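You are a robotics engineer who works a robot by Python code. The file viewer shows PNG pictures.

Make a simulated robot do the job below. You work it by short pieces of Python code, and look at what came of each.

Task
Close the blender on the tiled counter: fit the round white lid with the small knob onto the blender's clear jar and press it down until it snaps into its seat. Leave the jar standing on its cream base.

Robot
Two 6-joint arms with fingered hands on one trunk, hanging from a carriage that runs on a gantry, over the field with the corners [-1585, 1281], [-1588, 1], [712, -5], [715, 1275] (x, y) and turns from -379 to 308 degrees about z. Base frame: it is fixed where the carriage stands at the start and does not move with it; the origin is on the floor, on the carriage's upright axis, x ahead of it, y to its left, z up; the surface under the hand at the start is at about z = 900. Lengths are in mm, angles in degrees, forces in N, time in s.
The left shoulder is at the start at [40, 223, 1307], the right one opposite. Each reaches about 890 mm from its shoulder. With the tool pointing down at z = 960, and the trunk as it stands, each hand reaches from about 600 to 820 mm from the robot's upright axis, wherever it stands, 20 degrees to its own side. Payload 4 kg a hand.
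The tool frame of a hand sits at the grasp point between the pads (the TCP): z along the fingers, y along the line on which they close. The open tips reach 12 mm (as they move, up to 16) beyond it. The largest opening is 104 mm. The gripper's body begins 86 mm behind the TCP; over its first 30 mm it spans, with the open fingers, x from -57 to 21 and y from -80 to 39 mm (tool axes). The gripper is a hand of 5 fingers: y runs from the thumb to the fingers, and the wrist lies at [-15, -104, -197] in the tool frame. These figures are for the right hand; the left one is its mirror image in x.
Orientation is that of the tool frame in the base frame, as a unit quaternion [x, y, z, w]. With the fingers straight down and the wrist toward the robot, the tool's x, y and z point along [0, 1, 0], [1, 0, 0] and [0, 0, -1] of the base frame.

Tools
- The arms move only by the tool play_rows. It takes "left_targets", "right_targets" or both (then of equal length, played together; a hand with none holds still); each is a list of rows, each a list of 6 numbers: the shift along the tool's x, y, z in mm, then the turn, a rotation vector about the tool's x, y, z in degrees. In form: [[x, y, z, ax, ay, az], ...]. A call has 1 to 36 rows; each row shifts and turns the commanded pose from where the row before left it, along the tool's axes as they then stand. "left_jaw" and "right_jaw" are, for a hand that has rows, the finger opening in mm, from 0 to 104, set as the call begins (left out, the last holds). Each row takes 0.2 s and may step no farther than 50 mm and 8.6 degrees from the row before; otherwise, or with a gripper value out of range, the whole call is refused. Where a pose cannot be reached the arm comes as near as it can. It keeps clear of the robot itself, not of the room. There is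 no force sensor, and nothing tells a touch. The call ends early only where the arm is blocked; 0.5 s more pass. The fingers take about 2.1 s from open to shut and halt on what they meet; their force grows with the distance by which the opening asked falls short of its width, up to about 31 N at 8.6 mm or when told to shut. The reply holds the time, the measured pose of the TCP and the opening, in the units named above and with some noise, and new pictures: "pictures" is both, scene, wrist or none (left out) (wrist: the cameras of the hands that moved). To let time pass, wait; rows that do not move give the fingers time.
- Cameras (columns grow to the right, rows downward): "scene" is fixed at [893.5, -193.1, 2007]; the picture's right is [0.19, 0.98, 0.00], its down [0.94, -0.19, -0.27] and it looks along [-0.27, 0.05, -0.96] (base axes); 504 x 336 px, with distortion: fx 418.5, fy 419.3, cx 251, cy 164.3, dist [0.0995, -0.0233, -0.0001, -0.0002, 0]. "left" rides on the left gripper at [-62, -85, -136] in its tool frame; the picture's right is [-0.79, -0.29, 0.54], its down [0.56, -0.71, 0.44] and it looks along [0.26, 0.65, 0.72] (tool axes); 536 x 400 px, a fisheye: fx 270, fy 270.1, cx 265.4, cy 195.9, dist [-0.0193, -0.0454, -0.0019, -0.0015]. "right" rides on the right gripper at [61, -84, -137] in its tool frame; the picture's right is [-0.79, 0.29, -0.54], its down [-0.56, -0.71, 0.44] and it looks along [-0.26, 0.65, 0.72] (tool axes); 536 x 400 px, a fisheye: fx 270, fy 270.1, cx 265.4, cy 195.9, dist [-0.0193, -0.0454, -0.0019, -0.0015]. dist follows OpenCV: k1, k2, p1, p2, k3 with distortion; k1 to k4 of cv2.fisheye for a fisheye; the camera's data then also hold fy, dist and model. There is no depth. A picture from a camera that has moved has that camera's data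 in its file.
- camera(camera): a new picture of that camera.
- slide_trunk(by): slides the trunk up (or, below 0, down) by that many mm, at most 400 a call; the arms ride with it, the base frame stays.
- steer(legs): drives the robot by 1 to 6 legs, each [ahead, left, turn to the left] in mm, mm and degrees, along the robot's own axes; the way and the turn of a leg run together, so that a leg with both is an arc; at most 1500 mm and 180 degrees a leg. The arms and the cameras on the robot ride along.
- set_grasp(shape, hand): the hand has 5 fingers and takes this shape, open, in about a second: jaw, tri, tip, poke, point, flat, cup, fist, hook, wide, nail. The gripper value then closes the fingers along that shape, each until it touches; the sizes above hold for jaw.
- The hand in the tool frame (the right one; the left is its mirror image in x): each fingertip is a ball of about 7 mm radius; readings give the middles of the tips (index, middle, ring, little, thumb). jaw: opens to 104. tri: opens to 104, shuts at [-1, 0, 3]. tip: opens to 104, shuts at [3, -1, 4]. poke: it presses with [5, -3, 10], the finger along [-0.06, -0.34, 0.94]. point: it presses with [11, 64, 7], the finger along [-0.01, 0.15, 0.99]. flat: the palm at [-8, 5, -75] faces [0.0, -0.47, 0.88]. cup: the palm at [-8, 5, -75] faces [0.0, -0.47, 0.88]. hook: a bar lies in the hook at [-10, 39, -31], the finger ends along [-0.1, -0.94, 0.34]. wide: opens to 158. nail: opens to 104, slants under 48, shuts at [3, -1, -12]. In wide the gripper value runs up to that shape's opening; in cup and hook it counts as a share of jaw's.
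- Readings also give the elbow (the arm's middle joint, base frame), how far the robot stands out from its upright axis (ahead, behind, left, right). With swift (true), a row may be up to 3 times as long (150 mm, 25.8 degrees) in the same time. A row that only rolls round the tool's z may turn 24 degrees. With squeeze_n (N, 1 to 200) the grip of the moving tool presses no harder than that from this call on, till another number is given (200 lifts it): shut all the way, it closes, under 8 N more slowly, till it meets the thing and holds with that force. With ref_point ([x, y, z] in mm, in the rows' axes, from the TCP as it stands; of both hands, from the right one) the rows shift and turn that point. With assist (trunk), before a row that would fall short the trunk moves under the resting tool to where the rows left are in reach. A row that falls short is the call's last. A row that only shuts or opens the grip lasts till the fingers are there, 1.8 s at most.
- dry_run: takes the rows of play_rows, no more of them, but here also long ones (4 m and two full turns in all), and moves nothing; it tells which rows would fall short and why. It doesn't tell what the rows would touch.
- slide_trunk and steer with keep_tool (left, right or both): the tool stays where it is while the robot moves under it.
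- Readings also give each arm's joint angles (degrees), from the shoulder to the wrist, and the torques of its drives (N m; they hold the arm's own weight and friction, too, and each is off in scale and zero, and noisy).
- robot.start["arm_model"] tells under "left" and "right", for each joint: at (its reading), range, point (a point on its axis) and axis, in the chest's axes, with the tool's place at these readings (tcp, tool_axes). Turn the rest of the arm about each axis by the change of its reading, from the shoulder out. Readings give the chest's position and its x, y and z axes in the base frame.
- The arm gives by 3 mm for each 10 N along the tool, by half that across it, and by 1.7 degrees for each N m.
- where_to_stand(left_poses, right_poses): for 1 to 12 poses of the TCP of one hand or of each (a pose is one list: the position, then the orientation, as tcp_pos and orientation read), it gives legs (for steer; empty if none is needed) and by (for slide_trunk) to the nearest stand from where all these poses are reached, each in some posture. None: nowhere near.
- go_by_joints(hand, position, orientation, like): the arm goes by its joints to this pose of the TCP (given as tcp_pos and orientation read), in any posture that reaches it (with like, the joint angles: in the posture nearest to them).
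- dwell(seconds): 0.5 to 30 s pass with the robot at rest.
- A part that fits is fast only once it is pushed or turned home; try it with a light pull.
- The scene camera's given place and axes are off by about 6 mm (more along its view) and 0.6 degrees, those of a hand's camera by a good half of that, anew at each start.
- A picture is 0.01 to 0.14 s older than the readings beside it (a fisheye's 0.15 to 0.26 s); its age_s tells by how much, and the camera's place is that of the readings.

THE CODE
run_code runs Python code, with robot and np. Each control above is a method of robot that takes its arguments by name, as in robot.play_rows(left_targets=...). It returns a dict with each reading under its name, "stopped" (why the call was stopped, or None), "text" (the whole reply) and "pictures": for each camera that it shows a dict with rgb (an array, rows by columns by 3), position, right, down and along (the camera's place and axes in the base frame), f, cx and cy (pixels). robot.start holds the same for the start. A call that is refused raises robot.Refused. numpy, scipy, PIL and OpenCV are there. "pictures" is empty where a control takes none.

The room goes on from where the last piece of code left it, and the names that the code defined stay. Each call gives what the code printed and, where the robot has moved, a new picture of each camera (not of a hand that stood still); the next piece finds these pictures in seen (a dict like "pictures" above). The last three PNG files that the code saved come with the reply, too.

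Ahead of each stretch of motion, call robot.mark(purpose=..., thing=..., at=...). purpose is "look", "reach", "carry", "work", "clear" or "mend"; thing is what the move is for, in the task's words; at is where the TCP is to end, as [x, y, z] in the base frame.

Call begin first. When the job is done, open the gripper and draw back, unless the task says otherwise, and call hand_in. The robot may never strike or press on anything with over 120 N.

Request:
begin()

```text
The code runs in /workdir/runs/start0.
clock: 0.0
left_tcp_pos: [621.3, 39.9, 1472.4]
left_orientation: [0.707, 0.707, 0.0, 0.0]
left_finger_gap: 103.8
left_shape: jaw
left_fingertips: [[-10.9, 58.1, 4.0], [9.7, 59.2, 4.2], [31.1, 58.9, 0.3], [55.1, 54.9, -18.7], [0.1, -59.5, 2.3]]
left_joint angles: [103.4, -23.3, 0.0, 46.8, -10.0, -114.5, 17.4]
left_joint torques: [19.57, 2.22, 1.14, 4.32, -0.5, 0.59, 0.15]
left_elbow: [340.4, 85.9, 1408.9]
right_tcp_pos: [275.8, -262.9, 1393.0]
right_orientation: [0.707, 0.707, 0.0, -0.001]
right_finger_gap: 103.5
right_shape: jaw
right_fingertips: [[11.4, 57.6, 3.7], [-10.3, 58.5, 4.6], [-31.6, 58.6, -0.2], [-55.3, 54.9, -18.2], [0.0, -57.8, 2.0]]
right_joint angles: [36.5, 143.2, 0.0, 125.8, -42.9, 61.7, -156.5]
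right_joint torques: [0.09, 5.08, -0.1, -6.67, 0.64, -0.74, 0.15]
right_elbow: [-98.2, -431.0, 1545.2]
trunk travel left (down, up): [-480.0, 320.0]
robot x, y, heading: [-0.9, 2.1, -0.0]
stands out: [697.0, 172.0, 296.0, 506.0]
chest position: [-0.3, 0.3, 1307.6]
chest axes: [[1.0, 0.0, 0.0], [0.0, 1.0, 0.0], [0.0, 0.0, 1.0]]
at 0 s; pictures: scene, right, left
```

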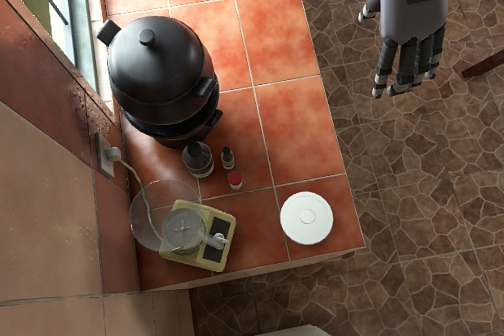

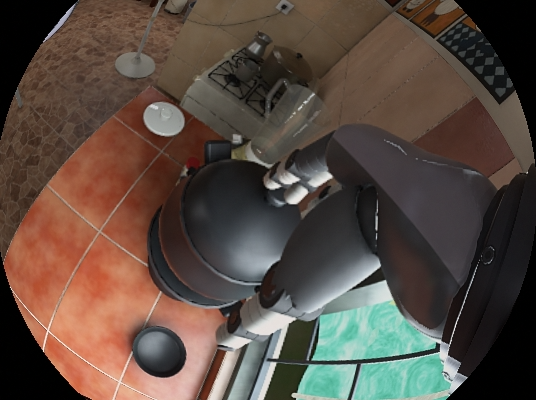

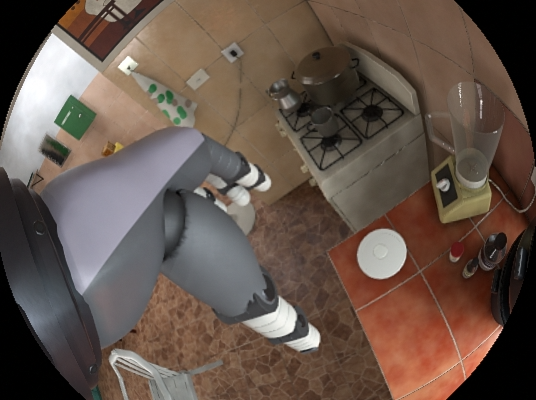

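```python
import cv2, json
from PIL import Image
S=robot.start
print(S.keys())
for k,p in S['pictures'].items():
    print(k,{a:(b if a!='rgb' else b.shape) for a,b in p.items()})
print(S['arm_model'])
def save(p,name,box=None,s=3):
    im=Image.fromarray(np.asarray(p['rgb']).astype(np.uint8))
    if box: im=im.crop(box)
    im=im.resize((im.width*s,im.height*s),Image.BICUBIC); im.save(name)
save(S['pictures']['scene'],'a.png',(100,120,380,300),5)
save(S['pictures']['left'],'b.png',(330,60,536,300),5)
save(S['pictures']['right'],'c.png',(120,50,350,200),5)
```

```text
dict_keys(['stopped', 'text', 'clock', 'left_tcp_pos', 'left_orientation', 'left_finger_gap', 'left_shape', 'left_fingertips', 'left_joint angles', 'left_joint torques', 'left_elbow', 'right_tcp_pos', 'right_orientation', 'right_finger_gap', 'right_shape', 'right_fingertips', 'right_joint angles', 'right_joint torques', 'right_elbow', 'trunk travel left (down, up)', 'robot x, y, heading', 'stands out', 'chest position', 'chest axes', 'pictures', 'arm_model'])
scene {'position': array([ 893.5, -193.1, 2007. ]), 'right': array([0.1931, 0.9812, 0.    ]), 'down': array([ 0.9436, -0.1857, -0.2741]), 'along': array([-0.269 ,  0.0529, -0.9617]), 'f': 418.5, 'cx': 251.0, 'cy': 164.3, 'fy': 419.3, 'dist': array([ 0.0995, -0.0233, -0.0001, -0.0002,  0.    ]), 'model': 'radial', 'age_s': 0.037, 'rgb': (336, 504, 3)}
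right {'position': array([ 191.9, -201.8, 1529.5]), 'right': array([ 0.2876, -0.7894,  0.5423]), 'down': array([-0.7066, -0.5572, -0.4362]), 'along': array([ 0.6465, -0.2577, -0.718 ]), 'f': 270.0, 'cx': 265.4, 'cy': 195.9, 'fy': 270.1, 'dist': array([-0.0193, -0.0454, -0.0019, -0.0015]), 'model': 'fisheye', 'age_s': 0.196, 'rgb': (400, 536, 3)}
left {'position': array([ 536.5,  -22.7, 1609.8]), 'right': array([-0.288 , -0.7887, -0.5431]), 'down': array([-0.7048,  0.5586, -0.4372]), 'along': array([ 0.6483,  0.2568, -0.7168]), 'f': 270.0, 'cx': 265.4, 'cy': 195.9, 'fy': 270.1, 'dist': array([-0.0193, -0.0454, -0.0019, -0.0015]), 'model': 'fisheye', 'age_s': 0.211, 'rgb': (400, 536, 3)}
{'left': {'at': [103.37, -23.31, 0.0, 46.77, -10.02, -114.54, 17.37], 'range': [[-66.0, 170.0], [-23.0, 147.0], [0.0, 0.0], [2.0, 144.0], [-164.0, 164.0], [-115.0, 115.0], [-172.0, 172.0]], 'point': [[40.0, 152.4, 0.0], [40.0, 223.0, 0.0], [132.2, 182.1, 21.9], [340.5, 86.8, 102.5], [408.8, 51.3, 171.5], [516.9, 54.1, 362.1], [550.0, 54.1, 318.2]], 'axis': [[0.0, -1.0, 0.0], [-0.2312, 0.0, 0.9729], [0.0, 0.0, 0.0], [-0.385, -0.9184, -0.0915], [-0.4436, 0.271, -0.8543], [-0.2382, -0.9546, -0.1791], [-0.6018, 0.0003, 0.7987]], 'slides': [False, False, False, False, False, False, False], 'tcp': [621.3, 39.0, 164.9], 'tool_axes': [[-0.0002, 1.0, -0.0005], [1.0, 0.0002, -0.0001], [-0.0001, -0.0005, -1.0]]}, 'right': {'at': [36.54, 143.16, 0.0, 125.78, -42.92, 61.68, -156.53], 'range': [[-66.0, 170.0], [-23.0, 147.0], [0.0, 0.0], [2.0, 144.0], [-164.0, 164.0], [-115.0, 115.0], [-172.0, 172.0]], 'point': [[40.0, -152.3, 0.0], [40.0, -223.0, 0.0], [-9.2, -284.9, 66.4], [-99.7, -429.3, 239.3], [-5.2, -409.4, 276.2], [170.3, -278.4, 283.7], [203.4, -278.4, 239.8]], 'axis': [[0.0, -1.0, 0.0], [-0.8034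, 0.0, -0.5954], [0.0, 0.0, 0.0], [-0.357, 0.8003, 0.4817], [0.9304, 0.3506, 0.1071], [-0.3181, 0.9173, -0.2396], [0.6018, 0.0001, -0.7986]], 'slides': [False, False, False, False, False, False, False], 'tcp': [274.8, -263.4, 86.5], 'tool_axes': [[-0.0001, 1.0, 0.0001], [1.0, 0.0001, 0.0], [0.0, 0.0001, -1.0]]}}
at 0 s; pictures: a.png, b.png, c.png
```

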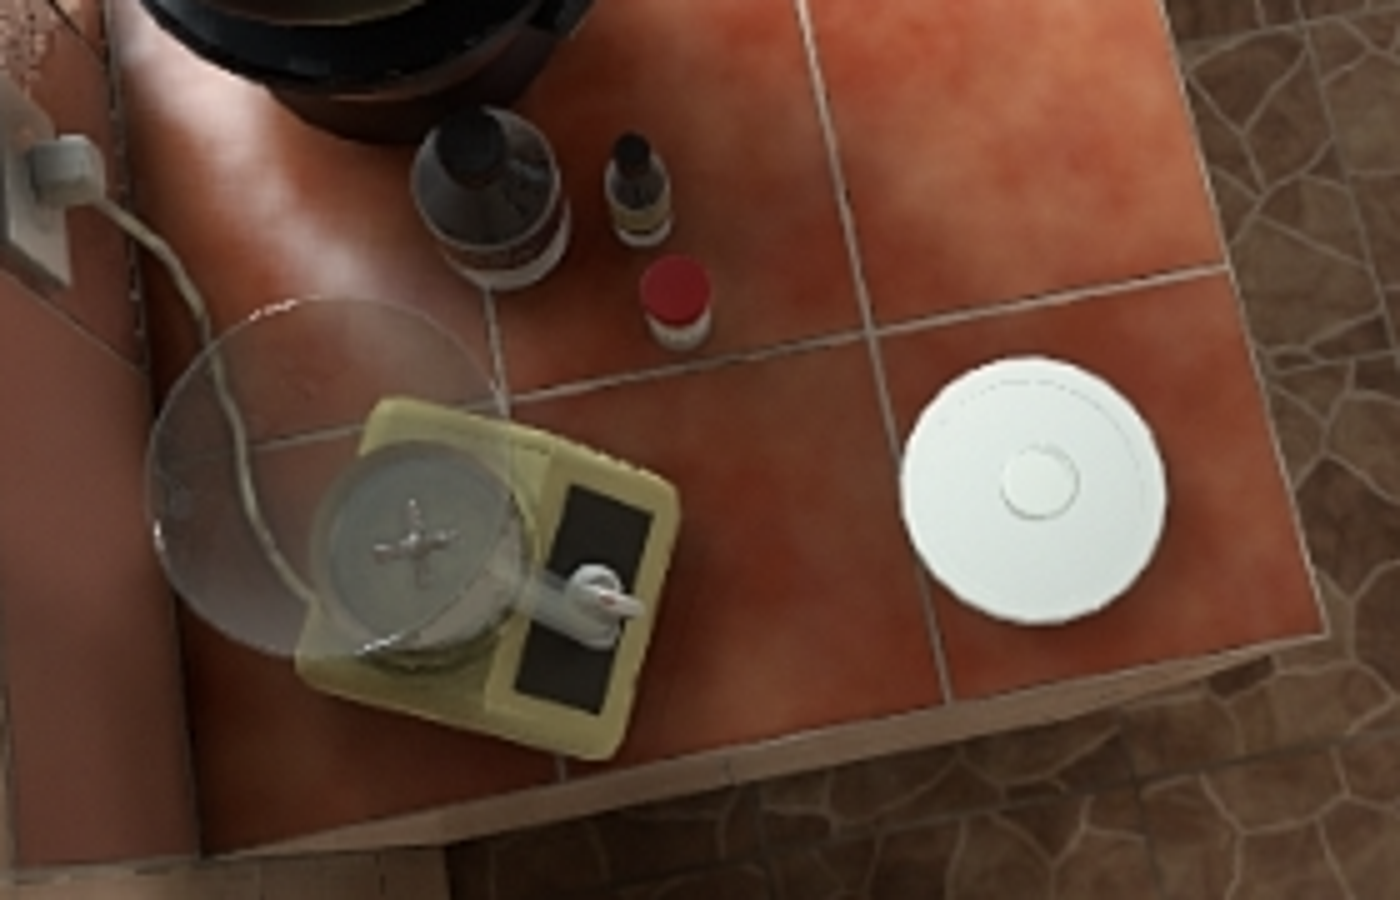

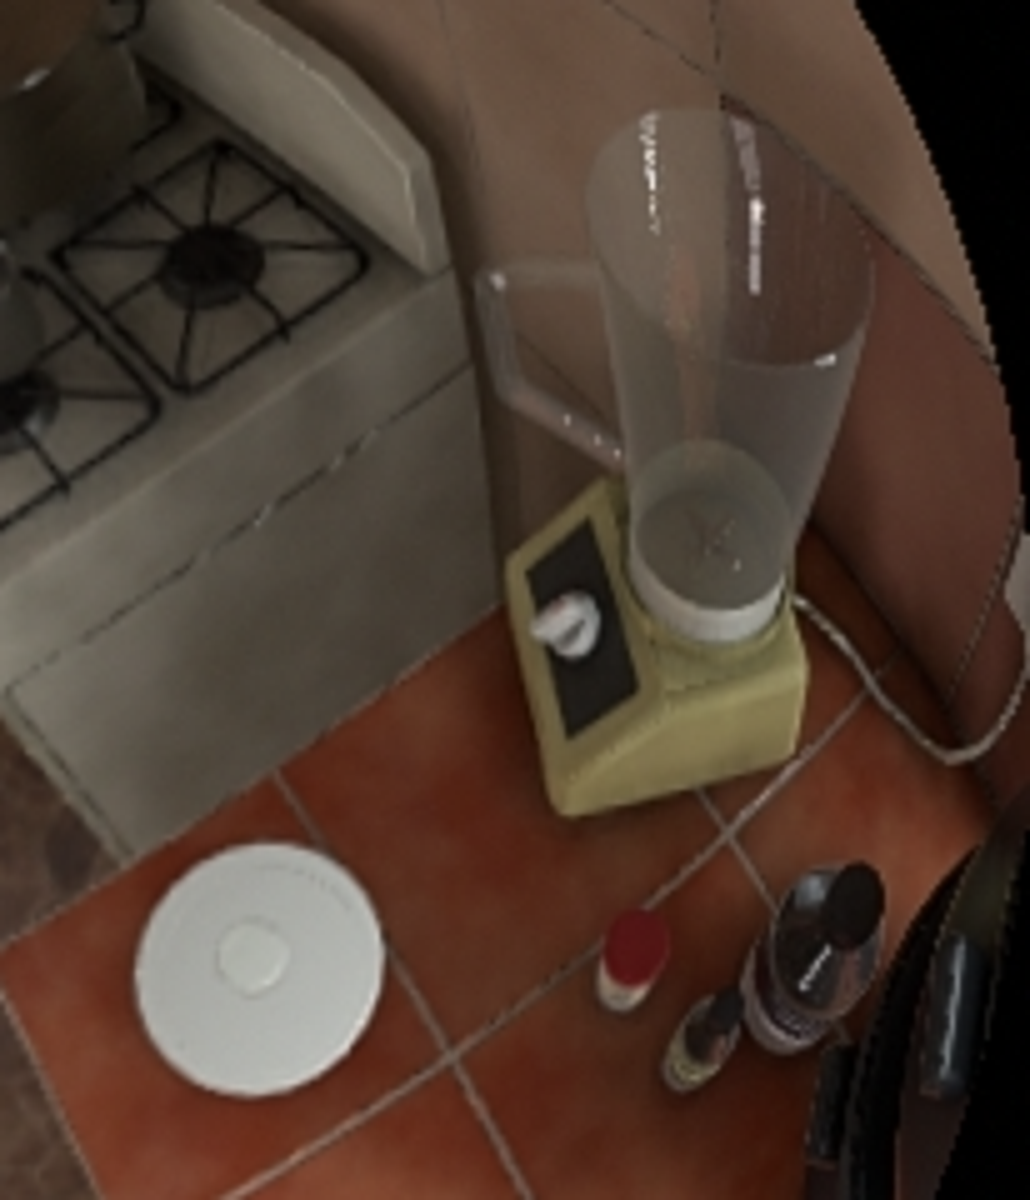

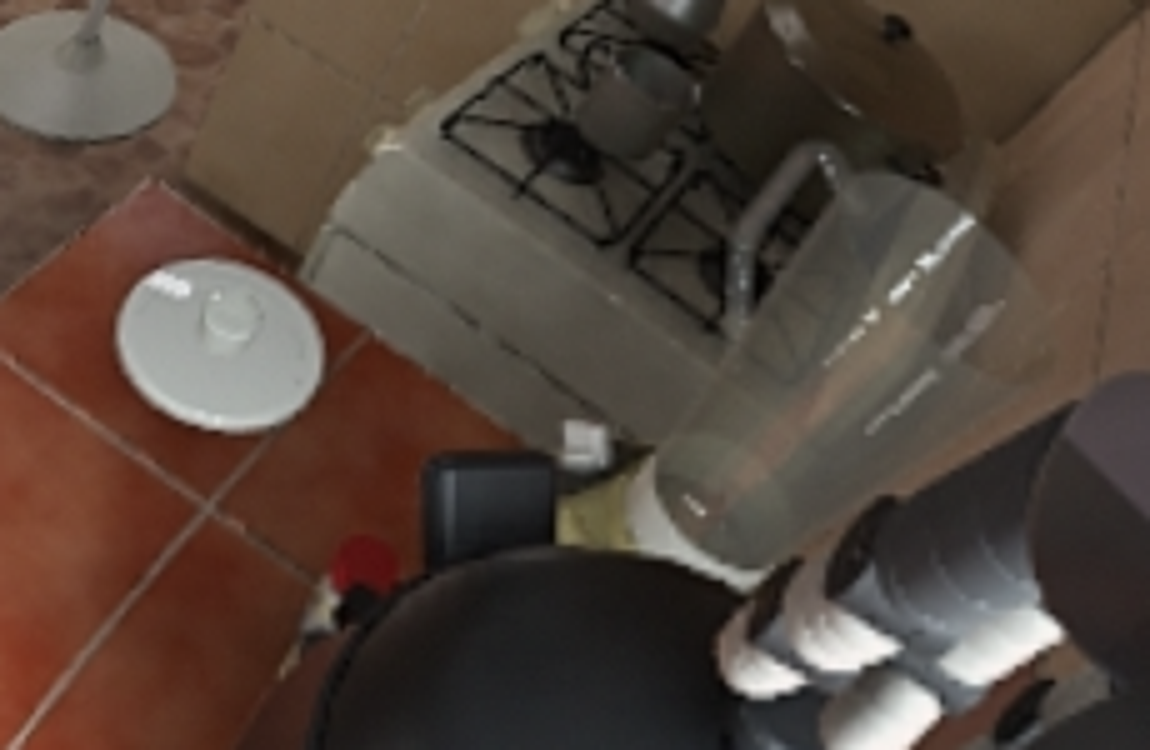

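```python
from scipy.spatial.transform import Rotation as Rot
from scipy.optimize import least_squares
def Rm(p): return np.array([p['right'],p['down'],p['along']],float)
def K(p): return np.array([[p['f'],0,p['cx']],[0,p['fy'],p['cy']],[0,0,1.]])
def ray(p,uv):
    a=np.array(uv,float).reshape(-1,1,2)
    if p['model']=='fisheye': n=cv2.fisheye.undistortPoints(a,K(p),np.array(p['dist'],float))
    else: n=cv2.undistortPoints(a,K(p),np.array(p['dist'],float))
    n=n.reshape(-1,2); d=np.c_[n,np.ones(len(n))]@Rm(p)
    d/=np.linalg.norm(d,axis=1)[:,None]
    return d if np.ndim(uv)>1 else d[0]
def proj(p,X):
    X=np.array(X,float); one=X.ndim==1
    c=(X.reshape(-1,3)-p['position'])@Rm(p).T
    if p['model']=='fisheye':
        r=np.hypot(c[:,0],c[:,1]); th=np.arctan2(r,c[:,2]); k=p['dist']
        td=th*(1+k[0]*th**2+k[1]*th**4+k[2]*th**6+k[3]*th**8)
        uv=np.c_[p['f']*td*c[:,0]/r+p['cx'],p['fy']*td*c[:,1]/r+p['cy']]
    else:
        uv=cv2.projectPoints(c,np.zeros(3),np.zeros(3),K(p),np.array(p['dist'],float))[0].reshape(-1,2)
    return uv[0] if one else uv
def onz(p,uv,z):
    d=ray(p,uv); o=p['position']
    return o+d*((z-o[2])/d[...,2])[...,None]
def tri(obs):
    A=np.zeros((3,3));b=np.zeros(3)
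    for p,uv in obs:
        d=ray(p,uv);M=np.eye(3)-np.outer(d,d);A+=M;b+=M@p['position']
    X=np.linalg.solve(A,b)
    return X,[np.round(proj(p,X)-uv,1) for p,uv in obs]
P0=S['pictures']; sc,le,ri=P0['scene'],P0['left'],P0['right']
def U(box,s,x,y): return np.array([box[0]+(x+.5)/s-.5,box[1]+(y+.5)/s-.5])
A=lambda x,y:U((100,120),5,x,y); B=lambda x,y:U((330,60),5,x,y); C=lambda x,y:U((120,50),5,x,y)
np.set_printoptions(precision=1,suppress=True)
print('knob',tri([(sc,A(1039,482)),(le,B(252,955)),(ri,C(232,305))]))
print('tile cross',tri([(sc,A(870,333)),(le,B(450,1055)),(ri,C(212,506))]))
print('tile cross2',tri([(sc,A(505,403)),(le,B(728,832))]))
print('corner',tri([(sc,A(1326,633)),(ri,C(152,178))]))
print('tile edge',tri([(sc,A(948,703)),(le,B(275,773)),(ri,C(368,328))]))
print('red',tri([(sc,A(677,290)),(le,B(637,945)),(ri,C(365,563))]))
print('blade',tri([(sc,A(413,545)),(le,B(712,540))]))
print('lid',tri([(sc,A(1034,489)),(le,B(260,968)),(ri,C(221,345))]))
print('rim',tri([(sc,A(330,477)),(le,B(730,237))]))
```

```text
knob (array([758.9, -16.9, 953.1]), [array([ 1.8, -0.4]), array([ 1.1, -1. ]), array([0. , 0.4])])
tile cross (array([661. , -81.7, 911.6]), [array([1.4, 0.6]), array([ 2.1, -0.7]), array([-0.6, -0.4])])
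tile cross2 (array([ 660.1, -279.3,  905.7]), [array([1.8, 0.8]), array([ 1.6, -0.3])])
corner (array([856. , 110.8, 912.7]), [array([ 0.3, -0.1]), array([0.1, 0.1])])
tile edge (array([854.8, -81.5, 911.9]), [array([ 2. , -0.1]), array([ 1.3, -1. ]), array([-0.1,  0.3])])
red (array([ 635. , -179.2,  981.3]), [array([1.7, 0.5]), array([ 1.5, -0.5]), array([0. , 0.1])])
blade (array([ 746.6, -318.9, 1043.9]), [array([2.2, 1. ]), array([ 1.9, -0.4])])
lid (array([759.4, -17.5, 919.9]), [array([1. , 0.4]), array([ 1.7, -0.5]), array([-0.6, -0.4])])
rim (array([ 748. , -317.9, 1246.8]), [array([2.5, 1.3]), array([ 2.1, -0.4])])
at 0 s; pictures: none, as the robot has not moved
```

```python
def avg(cam,n=6):
    ps=[robot.camera(camera=cam)['pictures'][cam] for i in range(n)]
    p=dict(ps[-1]); p['rgb']=np.mean([q['rgb'].astype(float) for q in ps],0)
    for k in ('position','right','down','along'): p[k]=np.mean([q[k] for q in ps],0)
    print(cam,'pos sd',np.std([q['position'] for q in ps],0), 'along sd(deg)',np.degrees(np.std([q['along'] for q in ps],0))*10)
    return p
sc=avg('scene'); le=avg('left'); ri=avg('right')
def save(p,name,box=None,s=3,g=1.0,pts=None,lo=0,hi=255):
    a=np.clip((np.asarray(p['rgb'],float)-lo)/(hi-lo),0,1)**g*255
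    im=Image.fromarray(a.astype(np.uint8))
    if box is None: box=(0,0,im.width,im.height)
    im=im.crop(box)
    im=np.array(im.resize((im.width*s,im.height*s),Image.BICUBIC))
    if pts is not None:
        for i,Q in enumerate(pts):
            col=[(255,0,0),(0,255,0),(0,128,255),(255,255,0),(255,0,255),(0,255,255)][i%6]
            for u,v in np.array(Q).reshape(-1,2):
                if np.isfinite(u+v) and abs(u)+abs(v)<1e4: cv2.circle(im,(int(round((u-box[0]+.5)*s-.5)),int(round((v-box[1]+.5)*s-.5))),1,col,-1)
    Image.fromarray(im).save(name)
save(sc,'a.png',None,3,.7); save(le,'b.png',None,3,.7); save(ri,'c.png',None,3,.7)
```

```text
scene pos sd [0. 0. 0.] along sd(deg) [0. 0. 0.]
left pos sd [0. 0. 0.] along sd(deg) [0. 0. 0.]
right pos sd [0. 0. 0.] along sd(deg) [0. 0. 0.]
at 0 s; pictures: a.png, b.png, c.png
```

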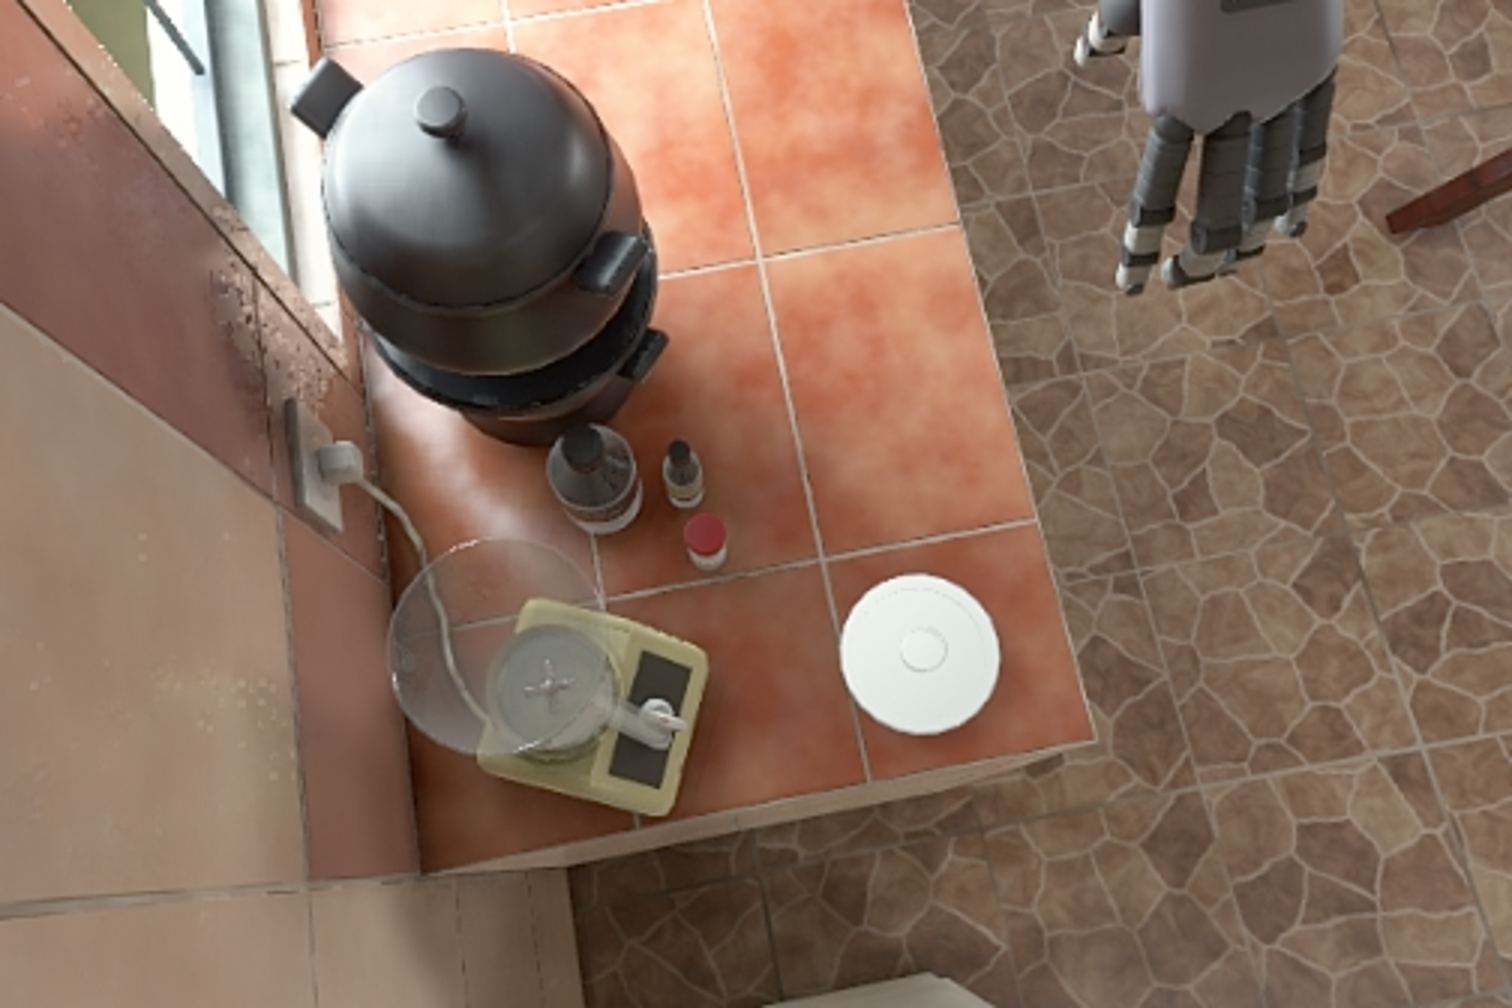

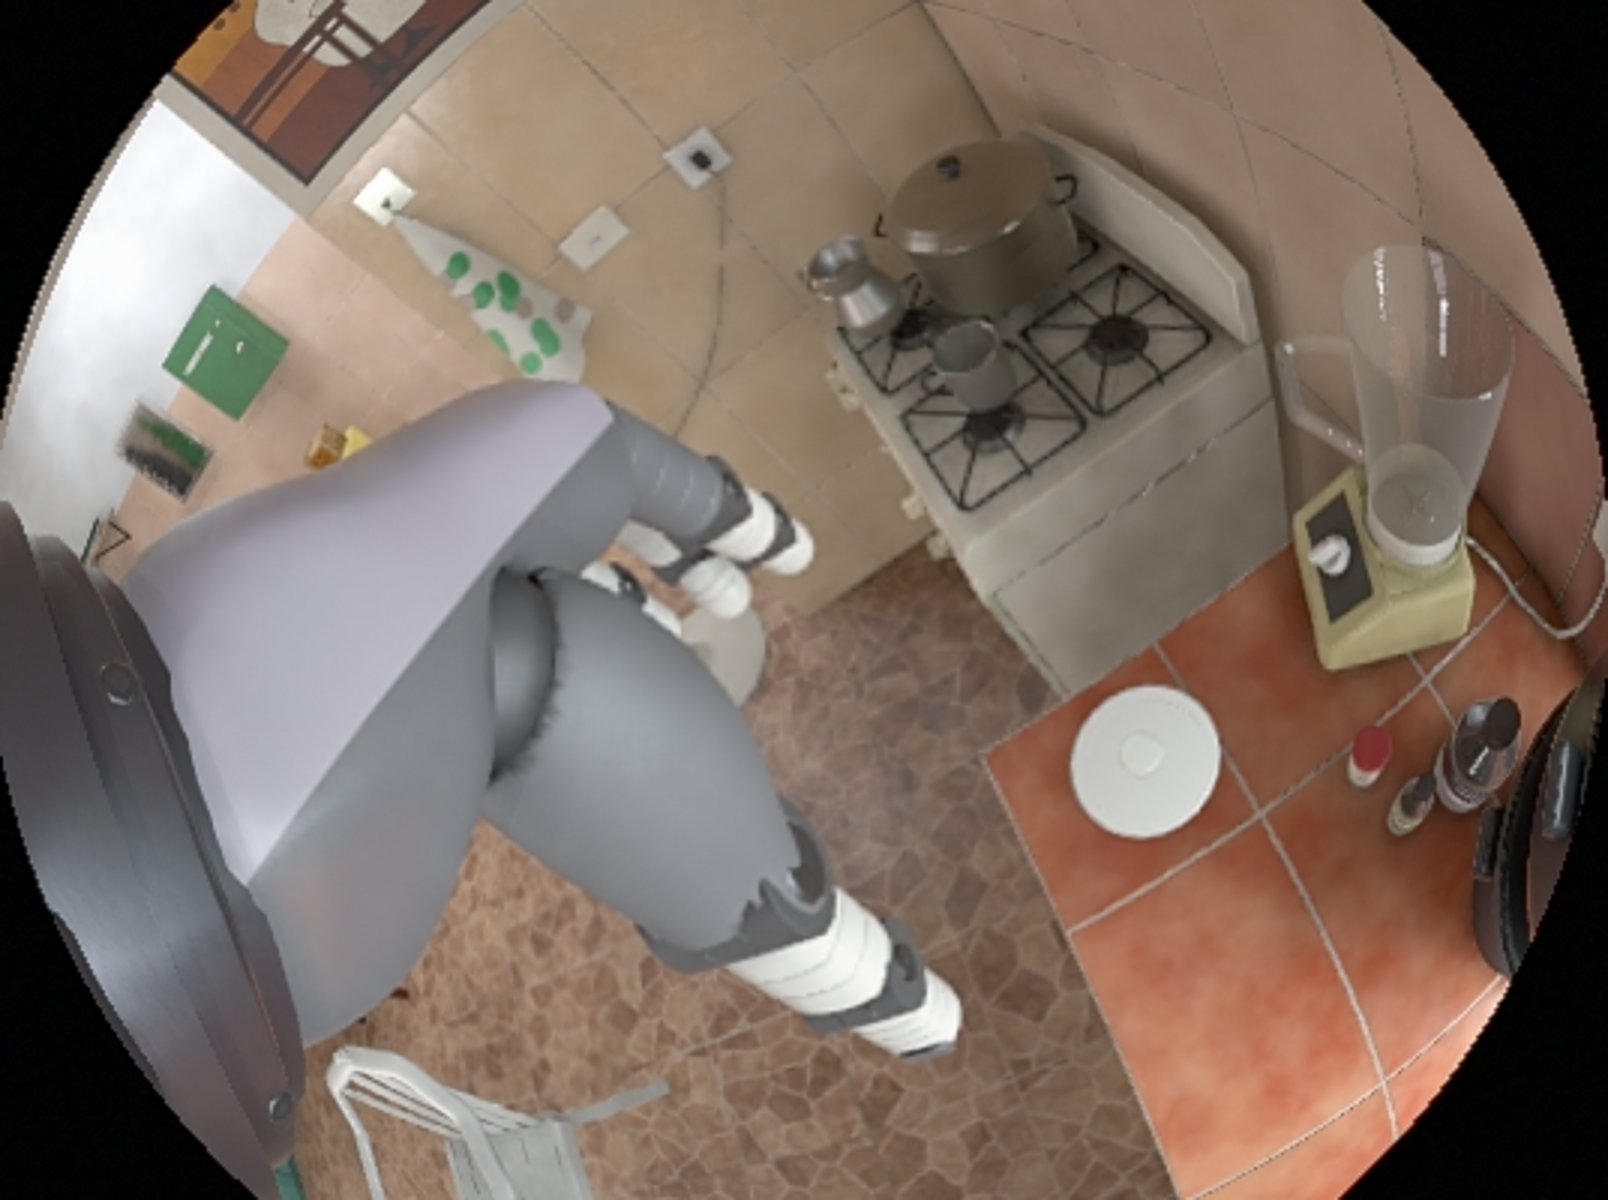

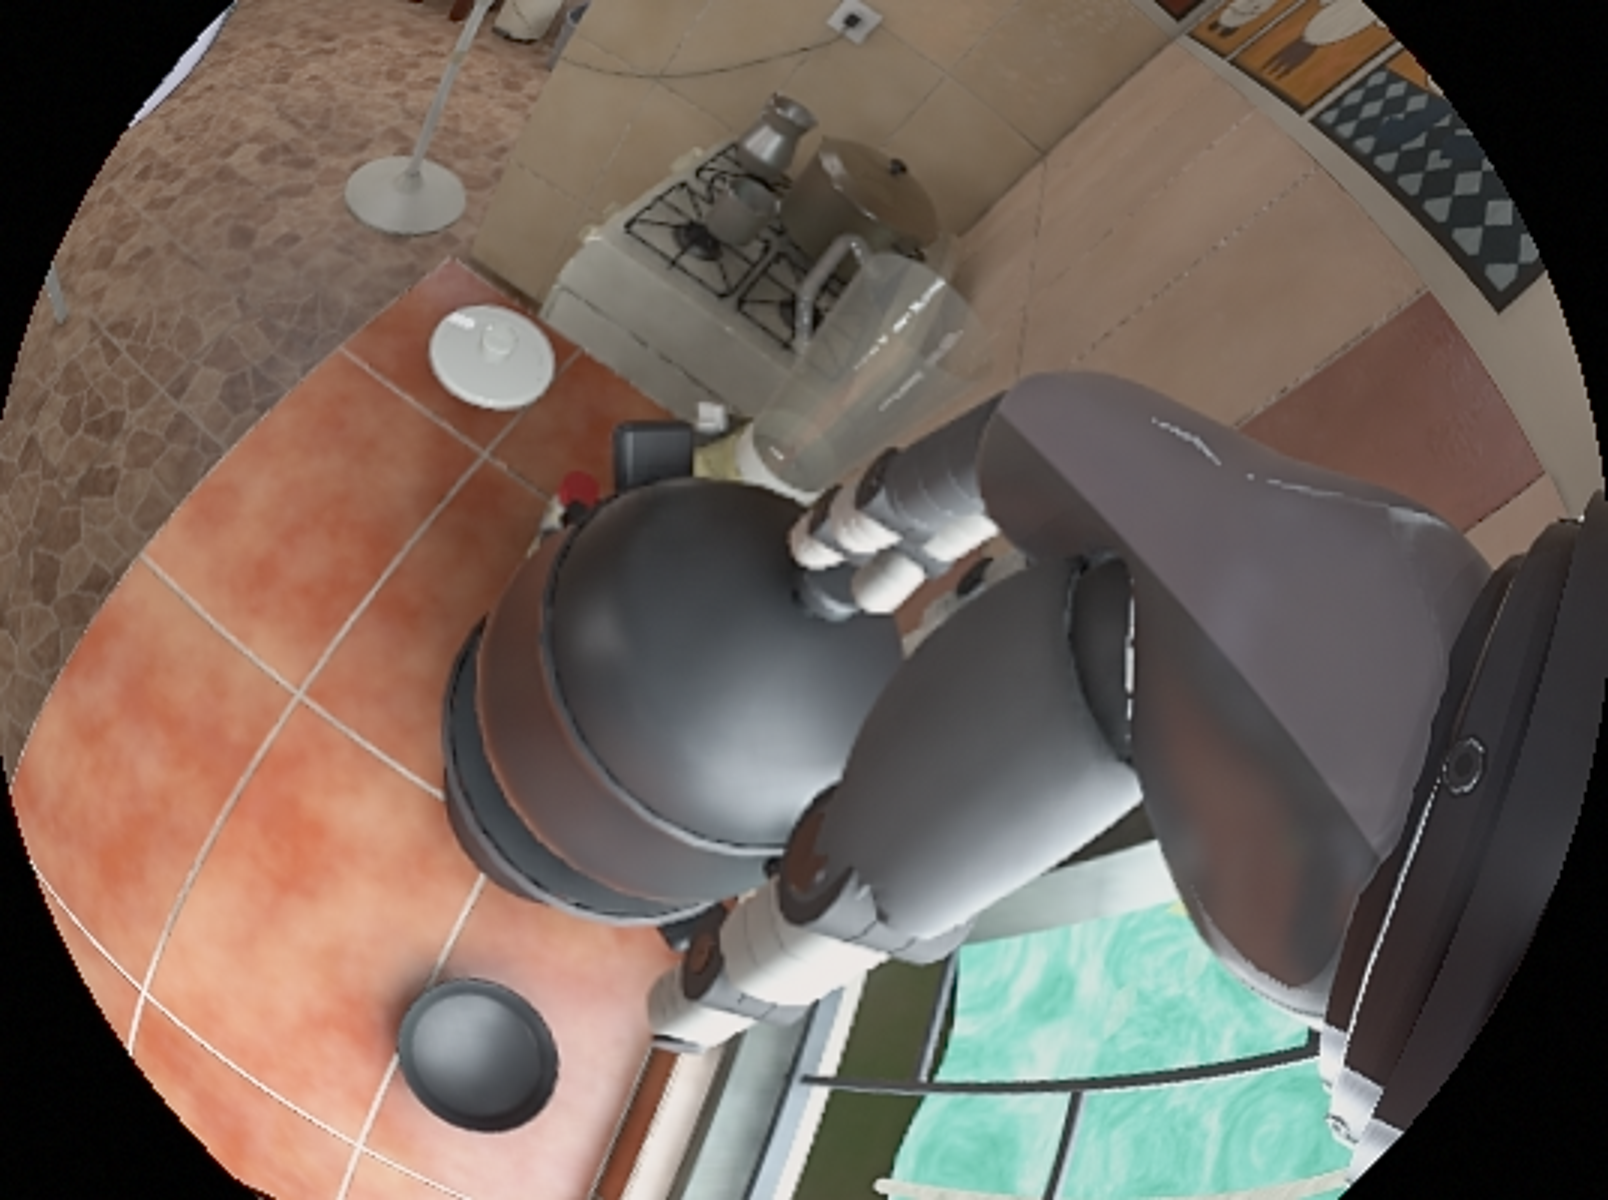

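```python
F=lambda x,y:U((0,0),3,x,y)
print('pot knob',tri([(sc,F(440,107)),(ri,F(835,585))]))
print('pot handle',tri([(sc,F(612,262)),(ri,F(652,445)),(le,F(1562,790))]))
print('bottle',tri([(sc,F(584,447)),(le,F(1500,720))]))
print('wall foot',onz(sc,F(420,872),905),onz(sc,F(365,400),905))
print('fan base',onz(ri,F(405,192),10))
print('chair',onz(le,F(660,1087),0),onz(le,F(345,1060),800), 'wood leg',onz(sc,F(1395,222),0))
print('stove',onz(le,F(950,535),880),onz(le,F(1255,345),880))
AM=S['arm_model']
def fk(hand,q):
    m=AM[hand]; R=np.eye(3); t=np.zeros(3); pts=[]
    for i in range(7):
        p=np.array(m['point'][i]); a=np.array(m['axis'][i]); pts.append(R@p+t)
        if np.linalg.norm(a)<.1: continue
        Ri=Rot.from_rotvec(a/np.linalg.norm(a)*np.radians(q[i]-m['at'][i])).as_matrix()
        t=t+R@(p-Ri@p); R=R@Ri
    return R@np.array(m['tcp'])+t, R@np.array(m['tool_axes']).T, np.array(pts)
def Rz(a): return Rot.from_euler('z',a,degrees=True).as_matrix()
def Rtool(yaw): return Rz(yaw)@np.array([[0,1,0],[1,0,0],[0,0,-1.]]).T
def ik(hand,pos,R,stand,q0):
    x,y,h,z=stand; Rb=Rz(h); o=np.array([x,y,z])
    pl=Rb.T@(np.array(pos)-o); Rl=Rb.T@R; idx=[0,1,3,4,5,6]; rg=np.array(AM[hand]['range'])[idx]
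    def f(v):
        q=np.zeros(7);q[idx]=v;p,Rr,_=fk(hand,q)
        return np.r_[p-pl,300*Rot.from_matrix(Rr.T@Rl).as_rotvec()]
    r=least_squares(f,np.clip(np.array(q0)[idx],rg[:,0]+.01,rg[:,1]-.01),bounds=(rg[:,0],rg[:,1]))
    q=np.zeros(7);q[idx]=r.x; pts=fk(hand,q)[2]@Rb.T+o
    return q,np.linalg.norm(r.fun),pts[3],pts[5]
def quat(R): return list(Rot.from_matrix(R).as_quat())
for yaw in (0,-30,-60):
    print(yaw,robot.where_to_stand(left_poses=[[759,-17,935]+quat(Rtool(yaw)),[748,-318,1270]+quat(Rtool(yaw)),[748,-318,1340]+quat(Rtool(yaw))])['text'])
```

```text
pot knob (array([ 410.3, -298.7, 1302.1]), [array([0.4, 0. ]), array([0.5, 0.3])])
pot handle (array([ 495.4, -208.6, 1218.7]), [array([2.5, 0.9]), array([0.8, 0.8]), array([ 1.5, -0.6])])
bottle (array([ 566.5, -261.8, 1052.9]), [array([2. , 1.2]), array([ 1.9, -0.3])])
wall foot [ 851.1 -467.   905. ] [ 427.6 -467.5  905. ]
fan base [1950.8  869.8   10. ]
chair [ 868.8 1407.7    0. ] [ 917.5 1609.8  800. ] wood leg [  68.6 1094.3   -0. ]
stove [1127.3   40.3  880. ] [1093.8 -396.   880. ]
0 legs: [[77.6, -0.2, 0.0], [0.0, 0.0, -60.0]]
by: 100.0
-30 legs: [[77.6, -0.2, 0.0], [0.0, 0.0, -60.0]]
by: 100.0
-60 legs: [[77.6, -0.2, 0.0], [0.0, 0.0, -60.0]]
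by: 100.0
at 0 s; pictures: scene
```

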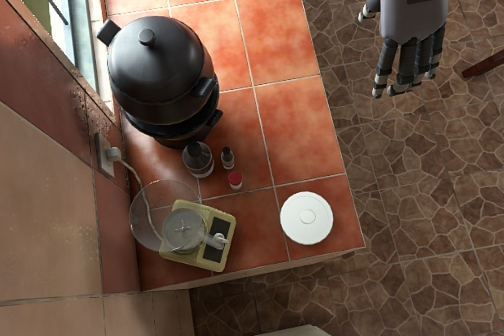

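```python
import itertools,time
rg=np.array(AM['left']['range']); idx=[0,1,3,4,5,6]
def marg(q): return np.min(np.minimum(q-rg[:,0],rg[:,1]-q)[idx])
q0=np.array(S['left_joint angles'])
res=[];t0=time.time()
for x,y,h,z in itertools.product((200,300,400),(100,200,300),(-40,-55,-70),(1400,1500)):
    for yaw in (-30,-55):
        q=q0.copy(); m=1e9; e=0; out=[]
        for pos in ([748,-318,1335],[748,-318,1255],[759,-17,1100],[759,-17,935]):
            q,err,el,wr=ik('left',pos,Rtool(yaw),(x,y,h,z),q); m=min(m,marg(q)); e=max(e,err); out.append((q,el))
            if err>1: break
        if e<1: res.append((m,x,y,h,z,yaw,out))
res.sort(key=lambda r:-r[0]); print(time.time()-t0,len(res))
for r in res[:14]:
    print(np.round(r[0]),r[1:6]); 
    for q,el in (r[6][0],r[6][3]): print('    ',q,el)
```

```text
7.078481912612915 22
24.0 (200, 300, -70, 1500, -55)
     [ 71.4   0.6   0.   43.9  -8.6 -79.3  13.3] [ 541.5   24.4 1419. ]
     [  1.7  17.1   0.   83.9   6.8 -50.1  17.3] [ 532.1  335.8 1172.1]
23.0 (200, 300, -70, 1400, -55)
     [ 84.5   0.6   0.   35.2  -8.6 -83.7  12.6] [ 544.7   15.3 1397.1]
     [  0.7  22.9   0.  102.   10.6 -66.9  21.1] [ 560.5  352.4 1083.3]
20.0 (200, 300, -70, 1500, -30)
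     [ 75.5  -3.    0.   32.  -25.3 -79.5  41.1] [ 522.8   12.8 1443.4]
     [  4.1  11.1   0.   79.9 -15.3 -56.5  47.4] [ 503.9  310.  1165.3]
16.0 (200, 200, -70, 1500, -55)
     [ 55.    5.4   0.   80.1  -3.9 -98.8   9.7] [ 555.8  -30.2 1328.3]
     [-16.   27.2   0.   96.5  11.4 -45.2  25.4] [ 552.4  344.4 1197.5]
16.0 (200, 200, -70, 1500, -30)
     [ 56.9   0.2   0.   73.3 -22.9 -99.3  29.8] [ 528.6  -47.4 1337.4]
     [-12.7  19.6   0.   94.3  -9.6 -55.5  52.6] [ 517.4  317.3 1177. ]
13.0 (300, 300, -70, 1500, -55)
     [ 63.6  -9.6   0.   59.5 -17.4 -88.2  17.2] [ 578.1   20.8 1376.3]
     [ -4.8   4.2   0.   93.8  -7.2 -53.5  19.1] [ 547.5  346.1 1155.5]
13.0 (200, 100, -55, 1500, -55)
     [  52.5   -9.     0.    86.8   -8.9 -102.4    0.5] [ 526.6  -71.8 1317. ]
     [-12.1  21.5   0.   98.4  18.6 -48.8   4.1] [ 487.3  298.2 1180.5]
12.0 (200, 300, -70, 1400, -30)
     [ 90.5  -2.9   0.   19.1 -24.4 -81.5  40.4] [ 524.5   10.  1433. ]
     [  4.2  14.3   0.   98.3 -10.2 -74.5  42.8] [ 521.7  316.2 1069.6]
10.0 (300, 300, -70, 1400, -55)
     [ 75.8  -9.2   0.   54.  -16.  -94.9  16.7] [ 587.     3.4 1346. ]
     [ -3.7   5.7   0.  111.4  -4.8 -72.2  17.2] [ 558.1  343.  1056.3]
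10.0 (300, 300, -70, 1500, -30)
     [ 67.2 -12.7   0.   48.4 -32.6 -89.9  43. ] [ 561.8   10.9 1397.9]
     [ -2.2  -1.7   0.   88.3 -28.6 -59.1  48.4] [ 519.3  319.  1155.1]
10.0 (300, 200, -70, 1500, -30)
     [  52.4  -12.7    0.    81.6  -35.6 -103.8   30. ] [ 549.2  -54.6 1319.3]
     [-17.9   4.3   0.  102.2 -23.6 -57.8  50.3] [ 521.2  319.7 1164.2]
10.0 (200, 200, -55, 1400, -55)
     [ 77.  -12.3   0.   52.4  -9.4 -93.    7.5] [ 537.6  -20.8 1353.7]
     [  3.   12.3   0.  104.8  10.8 -70.5   3.3] [ 493.2  298.3 1065.8]
10.0 (200, 200, -55, 1500, -55)
     [ 64.7 -12.8   0.   58.  -11.3 -86.4   6.8] [ 524.6   -7.8 1384.2]
     [  2.6   9.3   0.   87.4   9.6 -53.1  -0.5] [ 477.4  289.8 1162.1]
10.0 (300, 300, -70, 1400, -30)
     [ 79.7 -12.3   0.   42.1 -30.5 -95.7  41.3] [ 569.5   -2.3 1369.5]
     [ -0.6  -2.6   0.  106.  -25.8 -76.2  38.9] [ 517.5  308.3 1055.9]
at 0 s; pictures: none, as the robot has not moved
```

```python
def arc(x,y,h):
    th=np.radians(h); V=np.array([[np.sin(th),-(1-np.cos(th))],[1-np.cos(th),np.sin(th)]])/th
    return np.linalg.solve(V,[x,y])
def arcpos(a,l,h,s):
    th=np.radians(h*s)+1e-9; V=np.array([[np.sin(th),-(1-np.cos(th))],[1-np.cos(th),np.sin(th)]])/th
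    return V@np.array([a,l])*s
for st in [(220,240,-70,1307),(220,200,-65,1307),(250,250,-75,1307),(200,150,-60,1307)]:
  print('stand',st,arc(*st[:3]))
  for yaw in (-45,):
    q=q0.copy()
    for pos in ([748,-318,1335],[748,-318,1255],[759,-100,1300],[759,-17,1100],[759,-17,935]):
        q,err,el,wr=ik('left',pos,Rtool(yaw),st,q); print('   ',pos,q,round(err,1),el)
st=(220,240,-70,1307); a,l=arc(*st[:3])
for pos,yaw in (([660,50,1200],-20),([680,40,1150],-30),([660,40,1150],-45)):
    q=q0.copy(); print(pos,yaw)
    for s in np.linspace(0,1,6):
        xy=arcpos(a,l,st[2],s)
        q,err,el,wr=ik('left',pos,Rtool(yaw),(xy[0],xy[1],st[2]*s,1307),q); print('   ',round(s,1),q,round(err,1),el)
```

```text
stand (220, 240, -70, 1307) [ 45.3 343.8]
    [748, -318, 1335] [  85.9   -0.9    0.    51.8  -15.7 -103.1   17.5] 0.0 [ 556.3  -47.7 1312.7]
    [748, -318, 1255] [  73.7   -1.     0.    62.2  -15.8 -101.4   17.9] 0.0 [ 553.7  -41.7 1239.6]
    [759, -100, 1300] [  56.5   11.9    0.   104.7  -11.2 -115.     9.2] 102.5 [ 611.7   23.5 1146.2]
    [759, -17, 1100] [ -1.   71.9   0.  139.3  42.1 -90.5  68.4] 1.6 [ 760.3  363.9 1199.3]
    [759, -17, 935] [ -8.5  34.7   0.  125.1  11.3 -83.1  42.3] 0.0 [ 623.1  356.7 1022.5]
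stand (220, 200, -65, 1307) [ 82.4 302.9]
    [748, -318, 1335] [  83.4   -5.     0.    58.5  -15.9 -106.9   15.3] 0.0 [ 557.3  -66.5 1297.6]
    [748, -318, 1255] [  71.5   -5.4    0.    68.   -16.8 -104.4   15.3] 0.0 [ 550.8  -58.9 1227. ]
    [759, -100, 1300] [  55.5    2.4    0.   108.1  -21.7 -115.     2. ] 108.9 [ 578.8   -8.4 1137.1]
    [759, -17, 1100] [  5.3  58.7   0.  140.8  38.7 -99.7  56.8] 0.0 [ 725.1  340.1 1131.6]
    [759, -17, 935] [ -8.1  31.1   0.  126.8  11.1 -83.7  36.1] 0.0 [ 595.2  343.4 1010.9]
stand (250, 250, -75, 1307) [ 49.6 376.9]
    [748, -318, 1335] [  82.7    1.4    0.    60.1  -17.5 -108.5   17.9] 0.0 [ 573.   -62.1 1293. ]
    [748, -318, 1255] [  70.7    1.5    0.    69.6  -17.  -106.2   18.9] 0.0 [ 571.   -51.9 1221.6]
    [759, -100, 1300] [  53.     5.2    0.   111.   -28.4 -115.     4.7] 121.2 [ 581.2   -5.  1124.9]
    [759, -17, 1100] [  -0.5   66.6    0.   144.    37.7 -101.7   71.7] 18.7 [ 788.3  322.8 1170. ]
    [759, -17, 935] [-17.   40.4   0.  130.4   9.7 -82.5  53.8] 0.0 [ 678.7  373.1 1047.5]
stand (200, 150, -60, 1307) [102.8 240.8]
    [748, -318, 1335] [  81.5   -6.4    0.    64.3  -14.3 -110.    11.8] 0.0 [ 551.   -89.2 1286.1]
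    [748, -318, 1255] [  69.7   -7.     0.    73.1  -15.5 -107.    11.5] 0.0 [ 542.   -80.7 1216.7]
    [759, -100, 1300] [  44.1   52.8    0.   130.7   58.9 -115.    46.5] 73.0 [ 733.8  219.9 1178.6]
    [759, -17, 1100] [ -1.2  72.7   0.  140.3  45.  -85.6  61.5] 5.9 [ 711.8  366.9 1204.3]
    [759, -17, 935] [-10.2  36.5   0.  127.   16.6 -79.4  35.5] 0.0 [ 580.6  345.7 1029.2]
[660, 50, 1200] -20
    0.0 [  62.9  -23.     0.    75.3   -8.1 -102.8   -7.3] 7.0 [ 335.7   88.5 1189.5]
    0.2 [  57.1  -18.8    0.    90.   -14.9 -110.2   -3.5] 0.0 [ 364.8   96.  1155.6]
    0.4 [  51.3  -14.4    0.   103.2  -22.2 -115.    -0.3] 15.2 [ 396.5   99.4 1122. ]
    0.6 [  43.3  -15.     0.   116.7  -37.  -115.    -0.6] 46.9 [ 402.1   84.  1086. ]
    0.8 [  37.6  -20.1    0.   130.4  -56.4 -115.    -5.6] 66.4 [ 387.7   59.1 1069.2]
    1.0 [  35.2  -23.     0.   142.6  -73.2 -115.   -11.5] 71.1 [ 387.7   37.9 1065.5]
[680, 40, 1150] -30
    0.0 [ 60.2 -21.8   0.   70.4  -2.1 -96.2 -15.3] 0.0 [ 332.3   95.3 1174.3]
    0.2 [  53.6  -15.8    0.    86.5   -5.7 -104.    -9.5] 0.0 [ 363.3  113.8 1134.8]
    0.4 [  47.4   -9.1    0.   102.1   -8.4 -112.3   -3.1] 0.0 [ 403.6  131.  1099. ]
    0.6 [  38.5   -3.9    0.   116.7  -14.3 -115.     2.8] 26.4 [ 436.5  141.4 1056.9]
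    0.8 [  28.5   -6.8    0.   131.2  -31.4 -115.     2.8] 58.2 [ 434.2  128.5 1021. ]
    1.0 [  23.8  -16.7    0.   144.   -55.1 -115.    -5.4] 71.9 [ 405.    93.8 1017.6]
[660, 40, 1150] -45
    0.0 [  59.6  -19.7    0.    74.2    8.3 -102.6  -26.5] 0.0 [ 334.7  107.2 1168.9]
    0.2 [  52.8  -13.5    0.    90.8    5.7 -109.7  -19.1] 0.0 [ 367.   127.  1128.6]
    0.4 [  45.6   -6.5    0.   106.5    3.9 -115.   -10.9] 9.4 [ 406.5  147.  1089.3]
    0.6 [  33.8    5.5    0.   123.6    8.9 -115.     2.6] 40.5 [ 458.7  197.9 1039.3]
    0.8 [  21.1   43.4    0.   144.    43.3 -115.    45.4] 29.9 [ 624.2  342.8 1084.6]
    1.0 [  19.1   61.1    0.   144.    57.  -115.    66.5] 77.3 [ 754.8  304.  1159.9]
at 0 s; pictures: none, as the robot has not moved
```

```python
path=([759,-17,935],[759,-17,1080],[757,-60,1220],[755,-120,1310],[748,-318,1320],[748,-318,1250])
res=[];t0=time.time()
for x,y,h,z in itertools.product((100,170,240),(140,220,300),(-50,-60,-70),(1500,1580)):
    for yaw in (-45,):
        q=np.array([0,20,0,90,0,-55,20.]); m=1e9; e=0; out=[]
        for pos in path:
            q,err,el,wr=ik('left',pos,Rtool(yaw),(x,y,h,z),q); m=min(m,marg(q)); e=max(e,err); out.append((q,el))
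            if err>1: break
        if e<1: res.append((m,x,y,h,z,yaw,out))
res.sort(key=lambda r:-r[0]); print(time.time()-t0,len(res))
for r in res[:10]:
    print(np.round(r[0]),r[1:6]); 
    for q,el in (r[6][0],r[6][3],r[6][5]): print('    ',q,el)
```

```text
10.548006772994995 25
24.0 (100, 220, -70, 1580, -45)
     [  5.1  24.7   0.   57.4  14.2 -29.8  19.9] [ 478.3  253.2 1271.3]
     [ 22.7  37.8   0.  103.2  22.3 -90.9  28.5] [ 566.8  206.  1340.7]
     [ 54.   11.1   0.   46.5  -4.7 -65.6  18.7] [ 484.8    7.7 1406. ]
21.0 (100, 140, -60, 1580, -45)
     [  5.6  22.    0.   61.1  19.3 -31.9   6.6] [ 455.4  228.6 1265.4]
     [ 24.5  29.7   0.  106.8  20.2 -94.4  19.7] [ 536.4  170.7 1320.5]
     [ 48.5   3.8   0.   58.9  -5.6 -71.3  13.1] [ 471.4  -11.9 1375.1]
16.0 (170, 220, -60, 1580, -45)
     [  7.7  10.6   0.   63.    0.8 -35.1  16.5] [ 475.9  263.2 1248.9]
     [ 31.7   7.4   0.  102.5  -1.6 -98.2  12.4] [ 523.9  141.3 1305.5]
     [ 55.6  -6.3   0.   43.9 -16.5 -64.8  21.5] [ 499.8   18.7 1411.5]
16.0 (170, 220, -70, 1580, -45)
     [ -3.6  19.6   0.   70.4   1.6 -34.   30.9] [ 504.9  288.7 1254.5]
     [ 20.   29.2   0.  113.9  13.7 -99.3  29.8] [ 595.6  192.8 1307.9]
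     [ 46.    5.    0.   62.5 -10.2 -74.1  22.2] [ 513.1   17.6 1363.5]
15.0 (100, 140, -50, 1580, -45)
     [ 18.3  12.8   0.   50.5  17.1 -32.9  -6.3] [ 441.3  199.1 1270.9]
     [ 36.    9.2   0.   95.3   6.2 -94.4   4.6] [ 482.7  116.  1323. ]
     [ 59.1  -7.3   0.   37.9 -11.2 -60.9  12.3] [ 461.3  -11.6 1430.4]
15.0 (240, 300, -70, 1580, -45)
     [  3.2   7.9   0.   67.2 -13.1 -37.6  35. ] [ 524.3  308.4 1241.3]
     [  30.3    5.1    0.   104.4   -9.8 -100.3   19. ] [ 560.   162.  1299.3]
     [ 56.6  -4.5   0.   41.  -20.9 -65.3  31.3] [ 541.4   44.6 1416.3]
13.0 (100, 220, -70, 1500, -45)
     [ -2.8  31.3   0.   79.   15.4 -43.6  27.7] [ 496.6  304.7 1204.7]
     [  32.5   39.4    0.   105.1   25.2 -102.    27.3] [ 585.9  174.9 1291.9]
     [ 58.5  11.5   0.   52.8  -4.3 -76.3  16.7] [ 491.7   -2.9 1349.8]
13.0 (170, 300, -70, 1580, -45)
     [ 10.1  14.2   0.   56.9  -3.2 -33.5  28.9] [ 502.5  284.6 1256.8]
     [ 33.   15.8   0.   96.9   1.1 -95.6  20.9] [ 551.9  177.3 1319. ]
     [ 69.5   1.6   0.   15.  -17.3 -51.2  30.5] [ 516.3   29.3 1487.9]
13.0 (100, 220, -60, 1500, -45)
     [ 11.6  19.1   0.   71.   11.6 -47.1  12. ] [ 458.1  271.  1187.5]
     [  45.3   16.2    0.    93.     7.2 -102.1   11. ] [ 524.4  122.9 1289.1]
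     [ 71.8  -0.4   0.   26.5 -10.5 -62.7  17.2] [ 479.     4.2 1421.3]
13.0 (170, 140, -60, 1580, -45)
     [ -4.1  17.1   0.   74.2   7.4 -34.7  17. ] [ 474.1  261.8 1249.7]
     [  20.7   20.7    0.   117.9   11.3 -102.3   20. ] [ 559.5  154.5 1289.6]
     [ 41.2  -3.2   0.   72.4 -12.4 -77.9  15. ] [ 491.2   -8.3 1341.3]
at 0 s; pictures: none, as the robot has not moved
```

```python
def ony(p,uv,y):
    d=ray(p,uv); o=p['position']; return o+d*((y-o[1])/d[1])
for uv in [(600,1195),(700,1195),(900,1195),(1100,1195),(1290,1195),(1330,1050),(1150,850)]:
    print(uv,ony(ri,F(*uv),-467))
print('jamb',ony(sc,F(345,372),-467),ony(sc,F(5,5),-467))
st=(200,290,-70,1550); a,l=arc(*st[:3]); print(a,l)
for s in (0,.05,.1,.15,.2,.5,1):
    xy=np.r_[arcpos(a,l,st[2],s),0]; R=Rz(st[2]*s)
    print(s,'Relbow',xy+R@[-98,-431,1545],'Rhand',xy+R@[276,-263,1393],'Lhand',xy+R@[621,40,1472],'Lfing',(xy+R@[697,40,0])[:2])
q=np.array([0,20,0,90,0,-55,20.])
for pos in path:
    q,err,el,wr=ik('left',pos,Rtool(-45),st,q); print(pos,q,round(err,1),el)
```

```text
(600, 1195) [ 116.4 -467.   897.5]
(700, 1195) [ 156.9 -467.  1049.1]
(900, 1195) [ 192.6 -467.  1230. ]
(1100, 1195) [ 201.3 -467.  1343.3]
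(1290, 1195) [ 193. -467. 1429.]
(1330, 1050) [ 249.5 -467.  1431.8]
(1150, 850) [ 358.3 -467.  1338.2]
jamb [ 422.9 -467.   963. ] [ 437.7 -467.  1471.6]
-2.6697246133158994 375.1707796125604
0 Relbow [ -98. -431. 1545.] Rhand [ 276. -263. 1393.] Lhand [ 621.   40. 1472.] Lfing [697.  40.]
0.05 Relbow [-123.7 -405.5 1545. ] Rhand [ 259.9 -260.6 1393. ] Lhand [ 622.7   20.8 1472. ] Lfing [698.6  16.1]
0.1 Relbow [-147.8 -378.4 1545. ] Rhand [ 243.9 -257.2 1393. ] Lhand [ 623.3    1.5 1472. ] Lfing [698.7  -7.8]
0.15 Relbow [-170.2 -349.9 1545. ] Rhand [ 228.2 -252.9 1393. ] Lhand [ 622.6  -17.8 1472. ] Lfing [697.4 -31.7]
0.2 Relbow [-190.8 -320.1 1545. ] Rhand [ 212.8 -247.6 1393. ] Lhand [ 620.8  -37.1 1472. ] Lfing [694.6 -55.5]
0.5 Relbow [-273.2 -120.3 1545. ] Rhand [ 129.5 -197.2 1393. ] Lhand [ 585.9 -146.9 1472. ] Lfing [ 648.2 -190.5]
1 Relbow [-238.5  234.7 1545. ] Rhand [  47.3  -59.3 1393. ] Lhand [ 450.  -279.9 1472. ] Lfing [ 476.  -351.3]
[759, -17, 935] [  2.9  13.3   0.   72.4  -4.9 -42.2  31. ] 0.0 [ 513.7  311.5 1217. ]
[759, -17, 1080] [ -0.1  20.2   0.  101.8   2.3 -68.6  30.9] 0.0 [ 545.1  341.6 1227. ]
[757, -60, 1220] [ 15.1  20.3   0.  111.3   4.5 -92.6  27.2] 0.0 [ 574.   263.  1246.1]
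[755, -120, 1310] [  33.8   12.9    0.   103.7   -1.8 -103.1   20.1] 0.0 [ 568.   156.2 1288. ]
[748, -318, 1320] [ 63.8  -0.7   0.   46.  -15.8 -76.1  24.7] 0.0 [ 529.6   24.6 1425.1]
[748, -318, 1250] [ 59.4  -0.6   0.   41.6 -16.6 -67.6  27.2] 0.0 [ 526.2   34.5 1400.9]
at 0 s; pictures: none, as the robot has not moved
```

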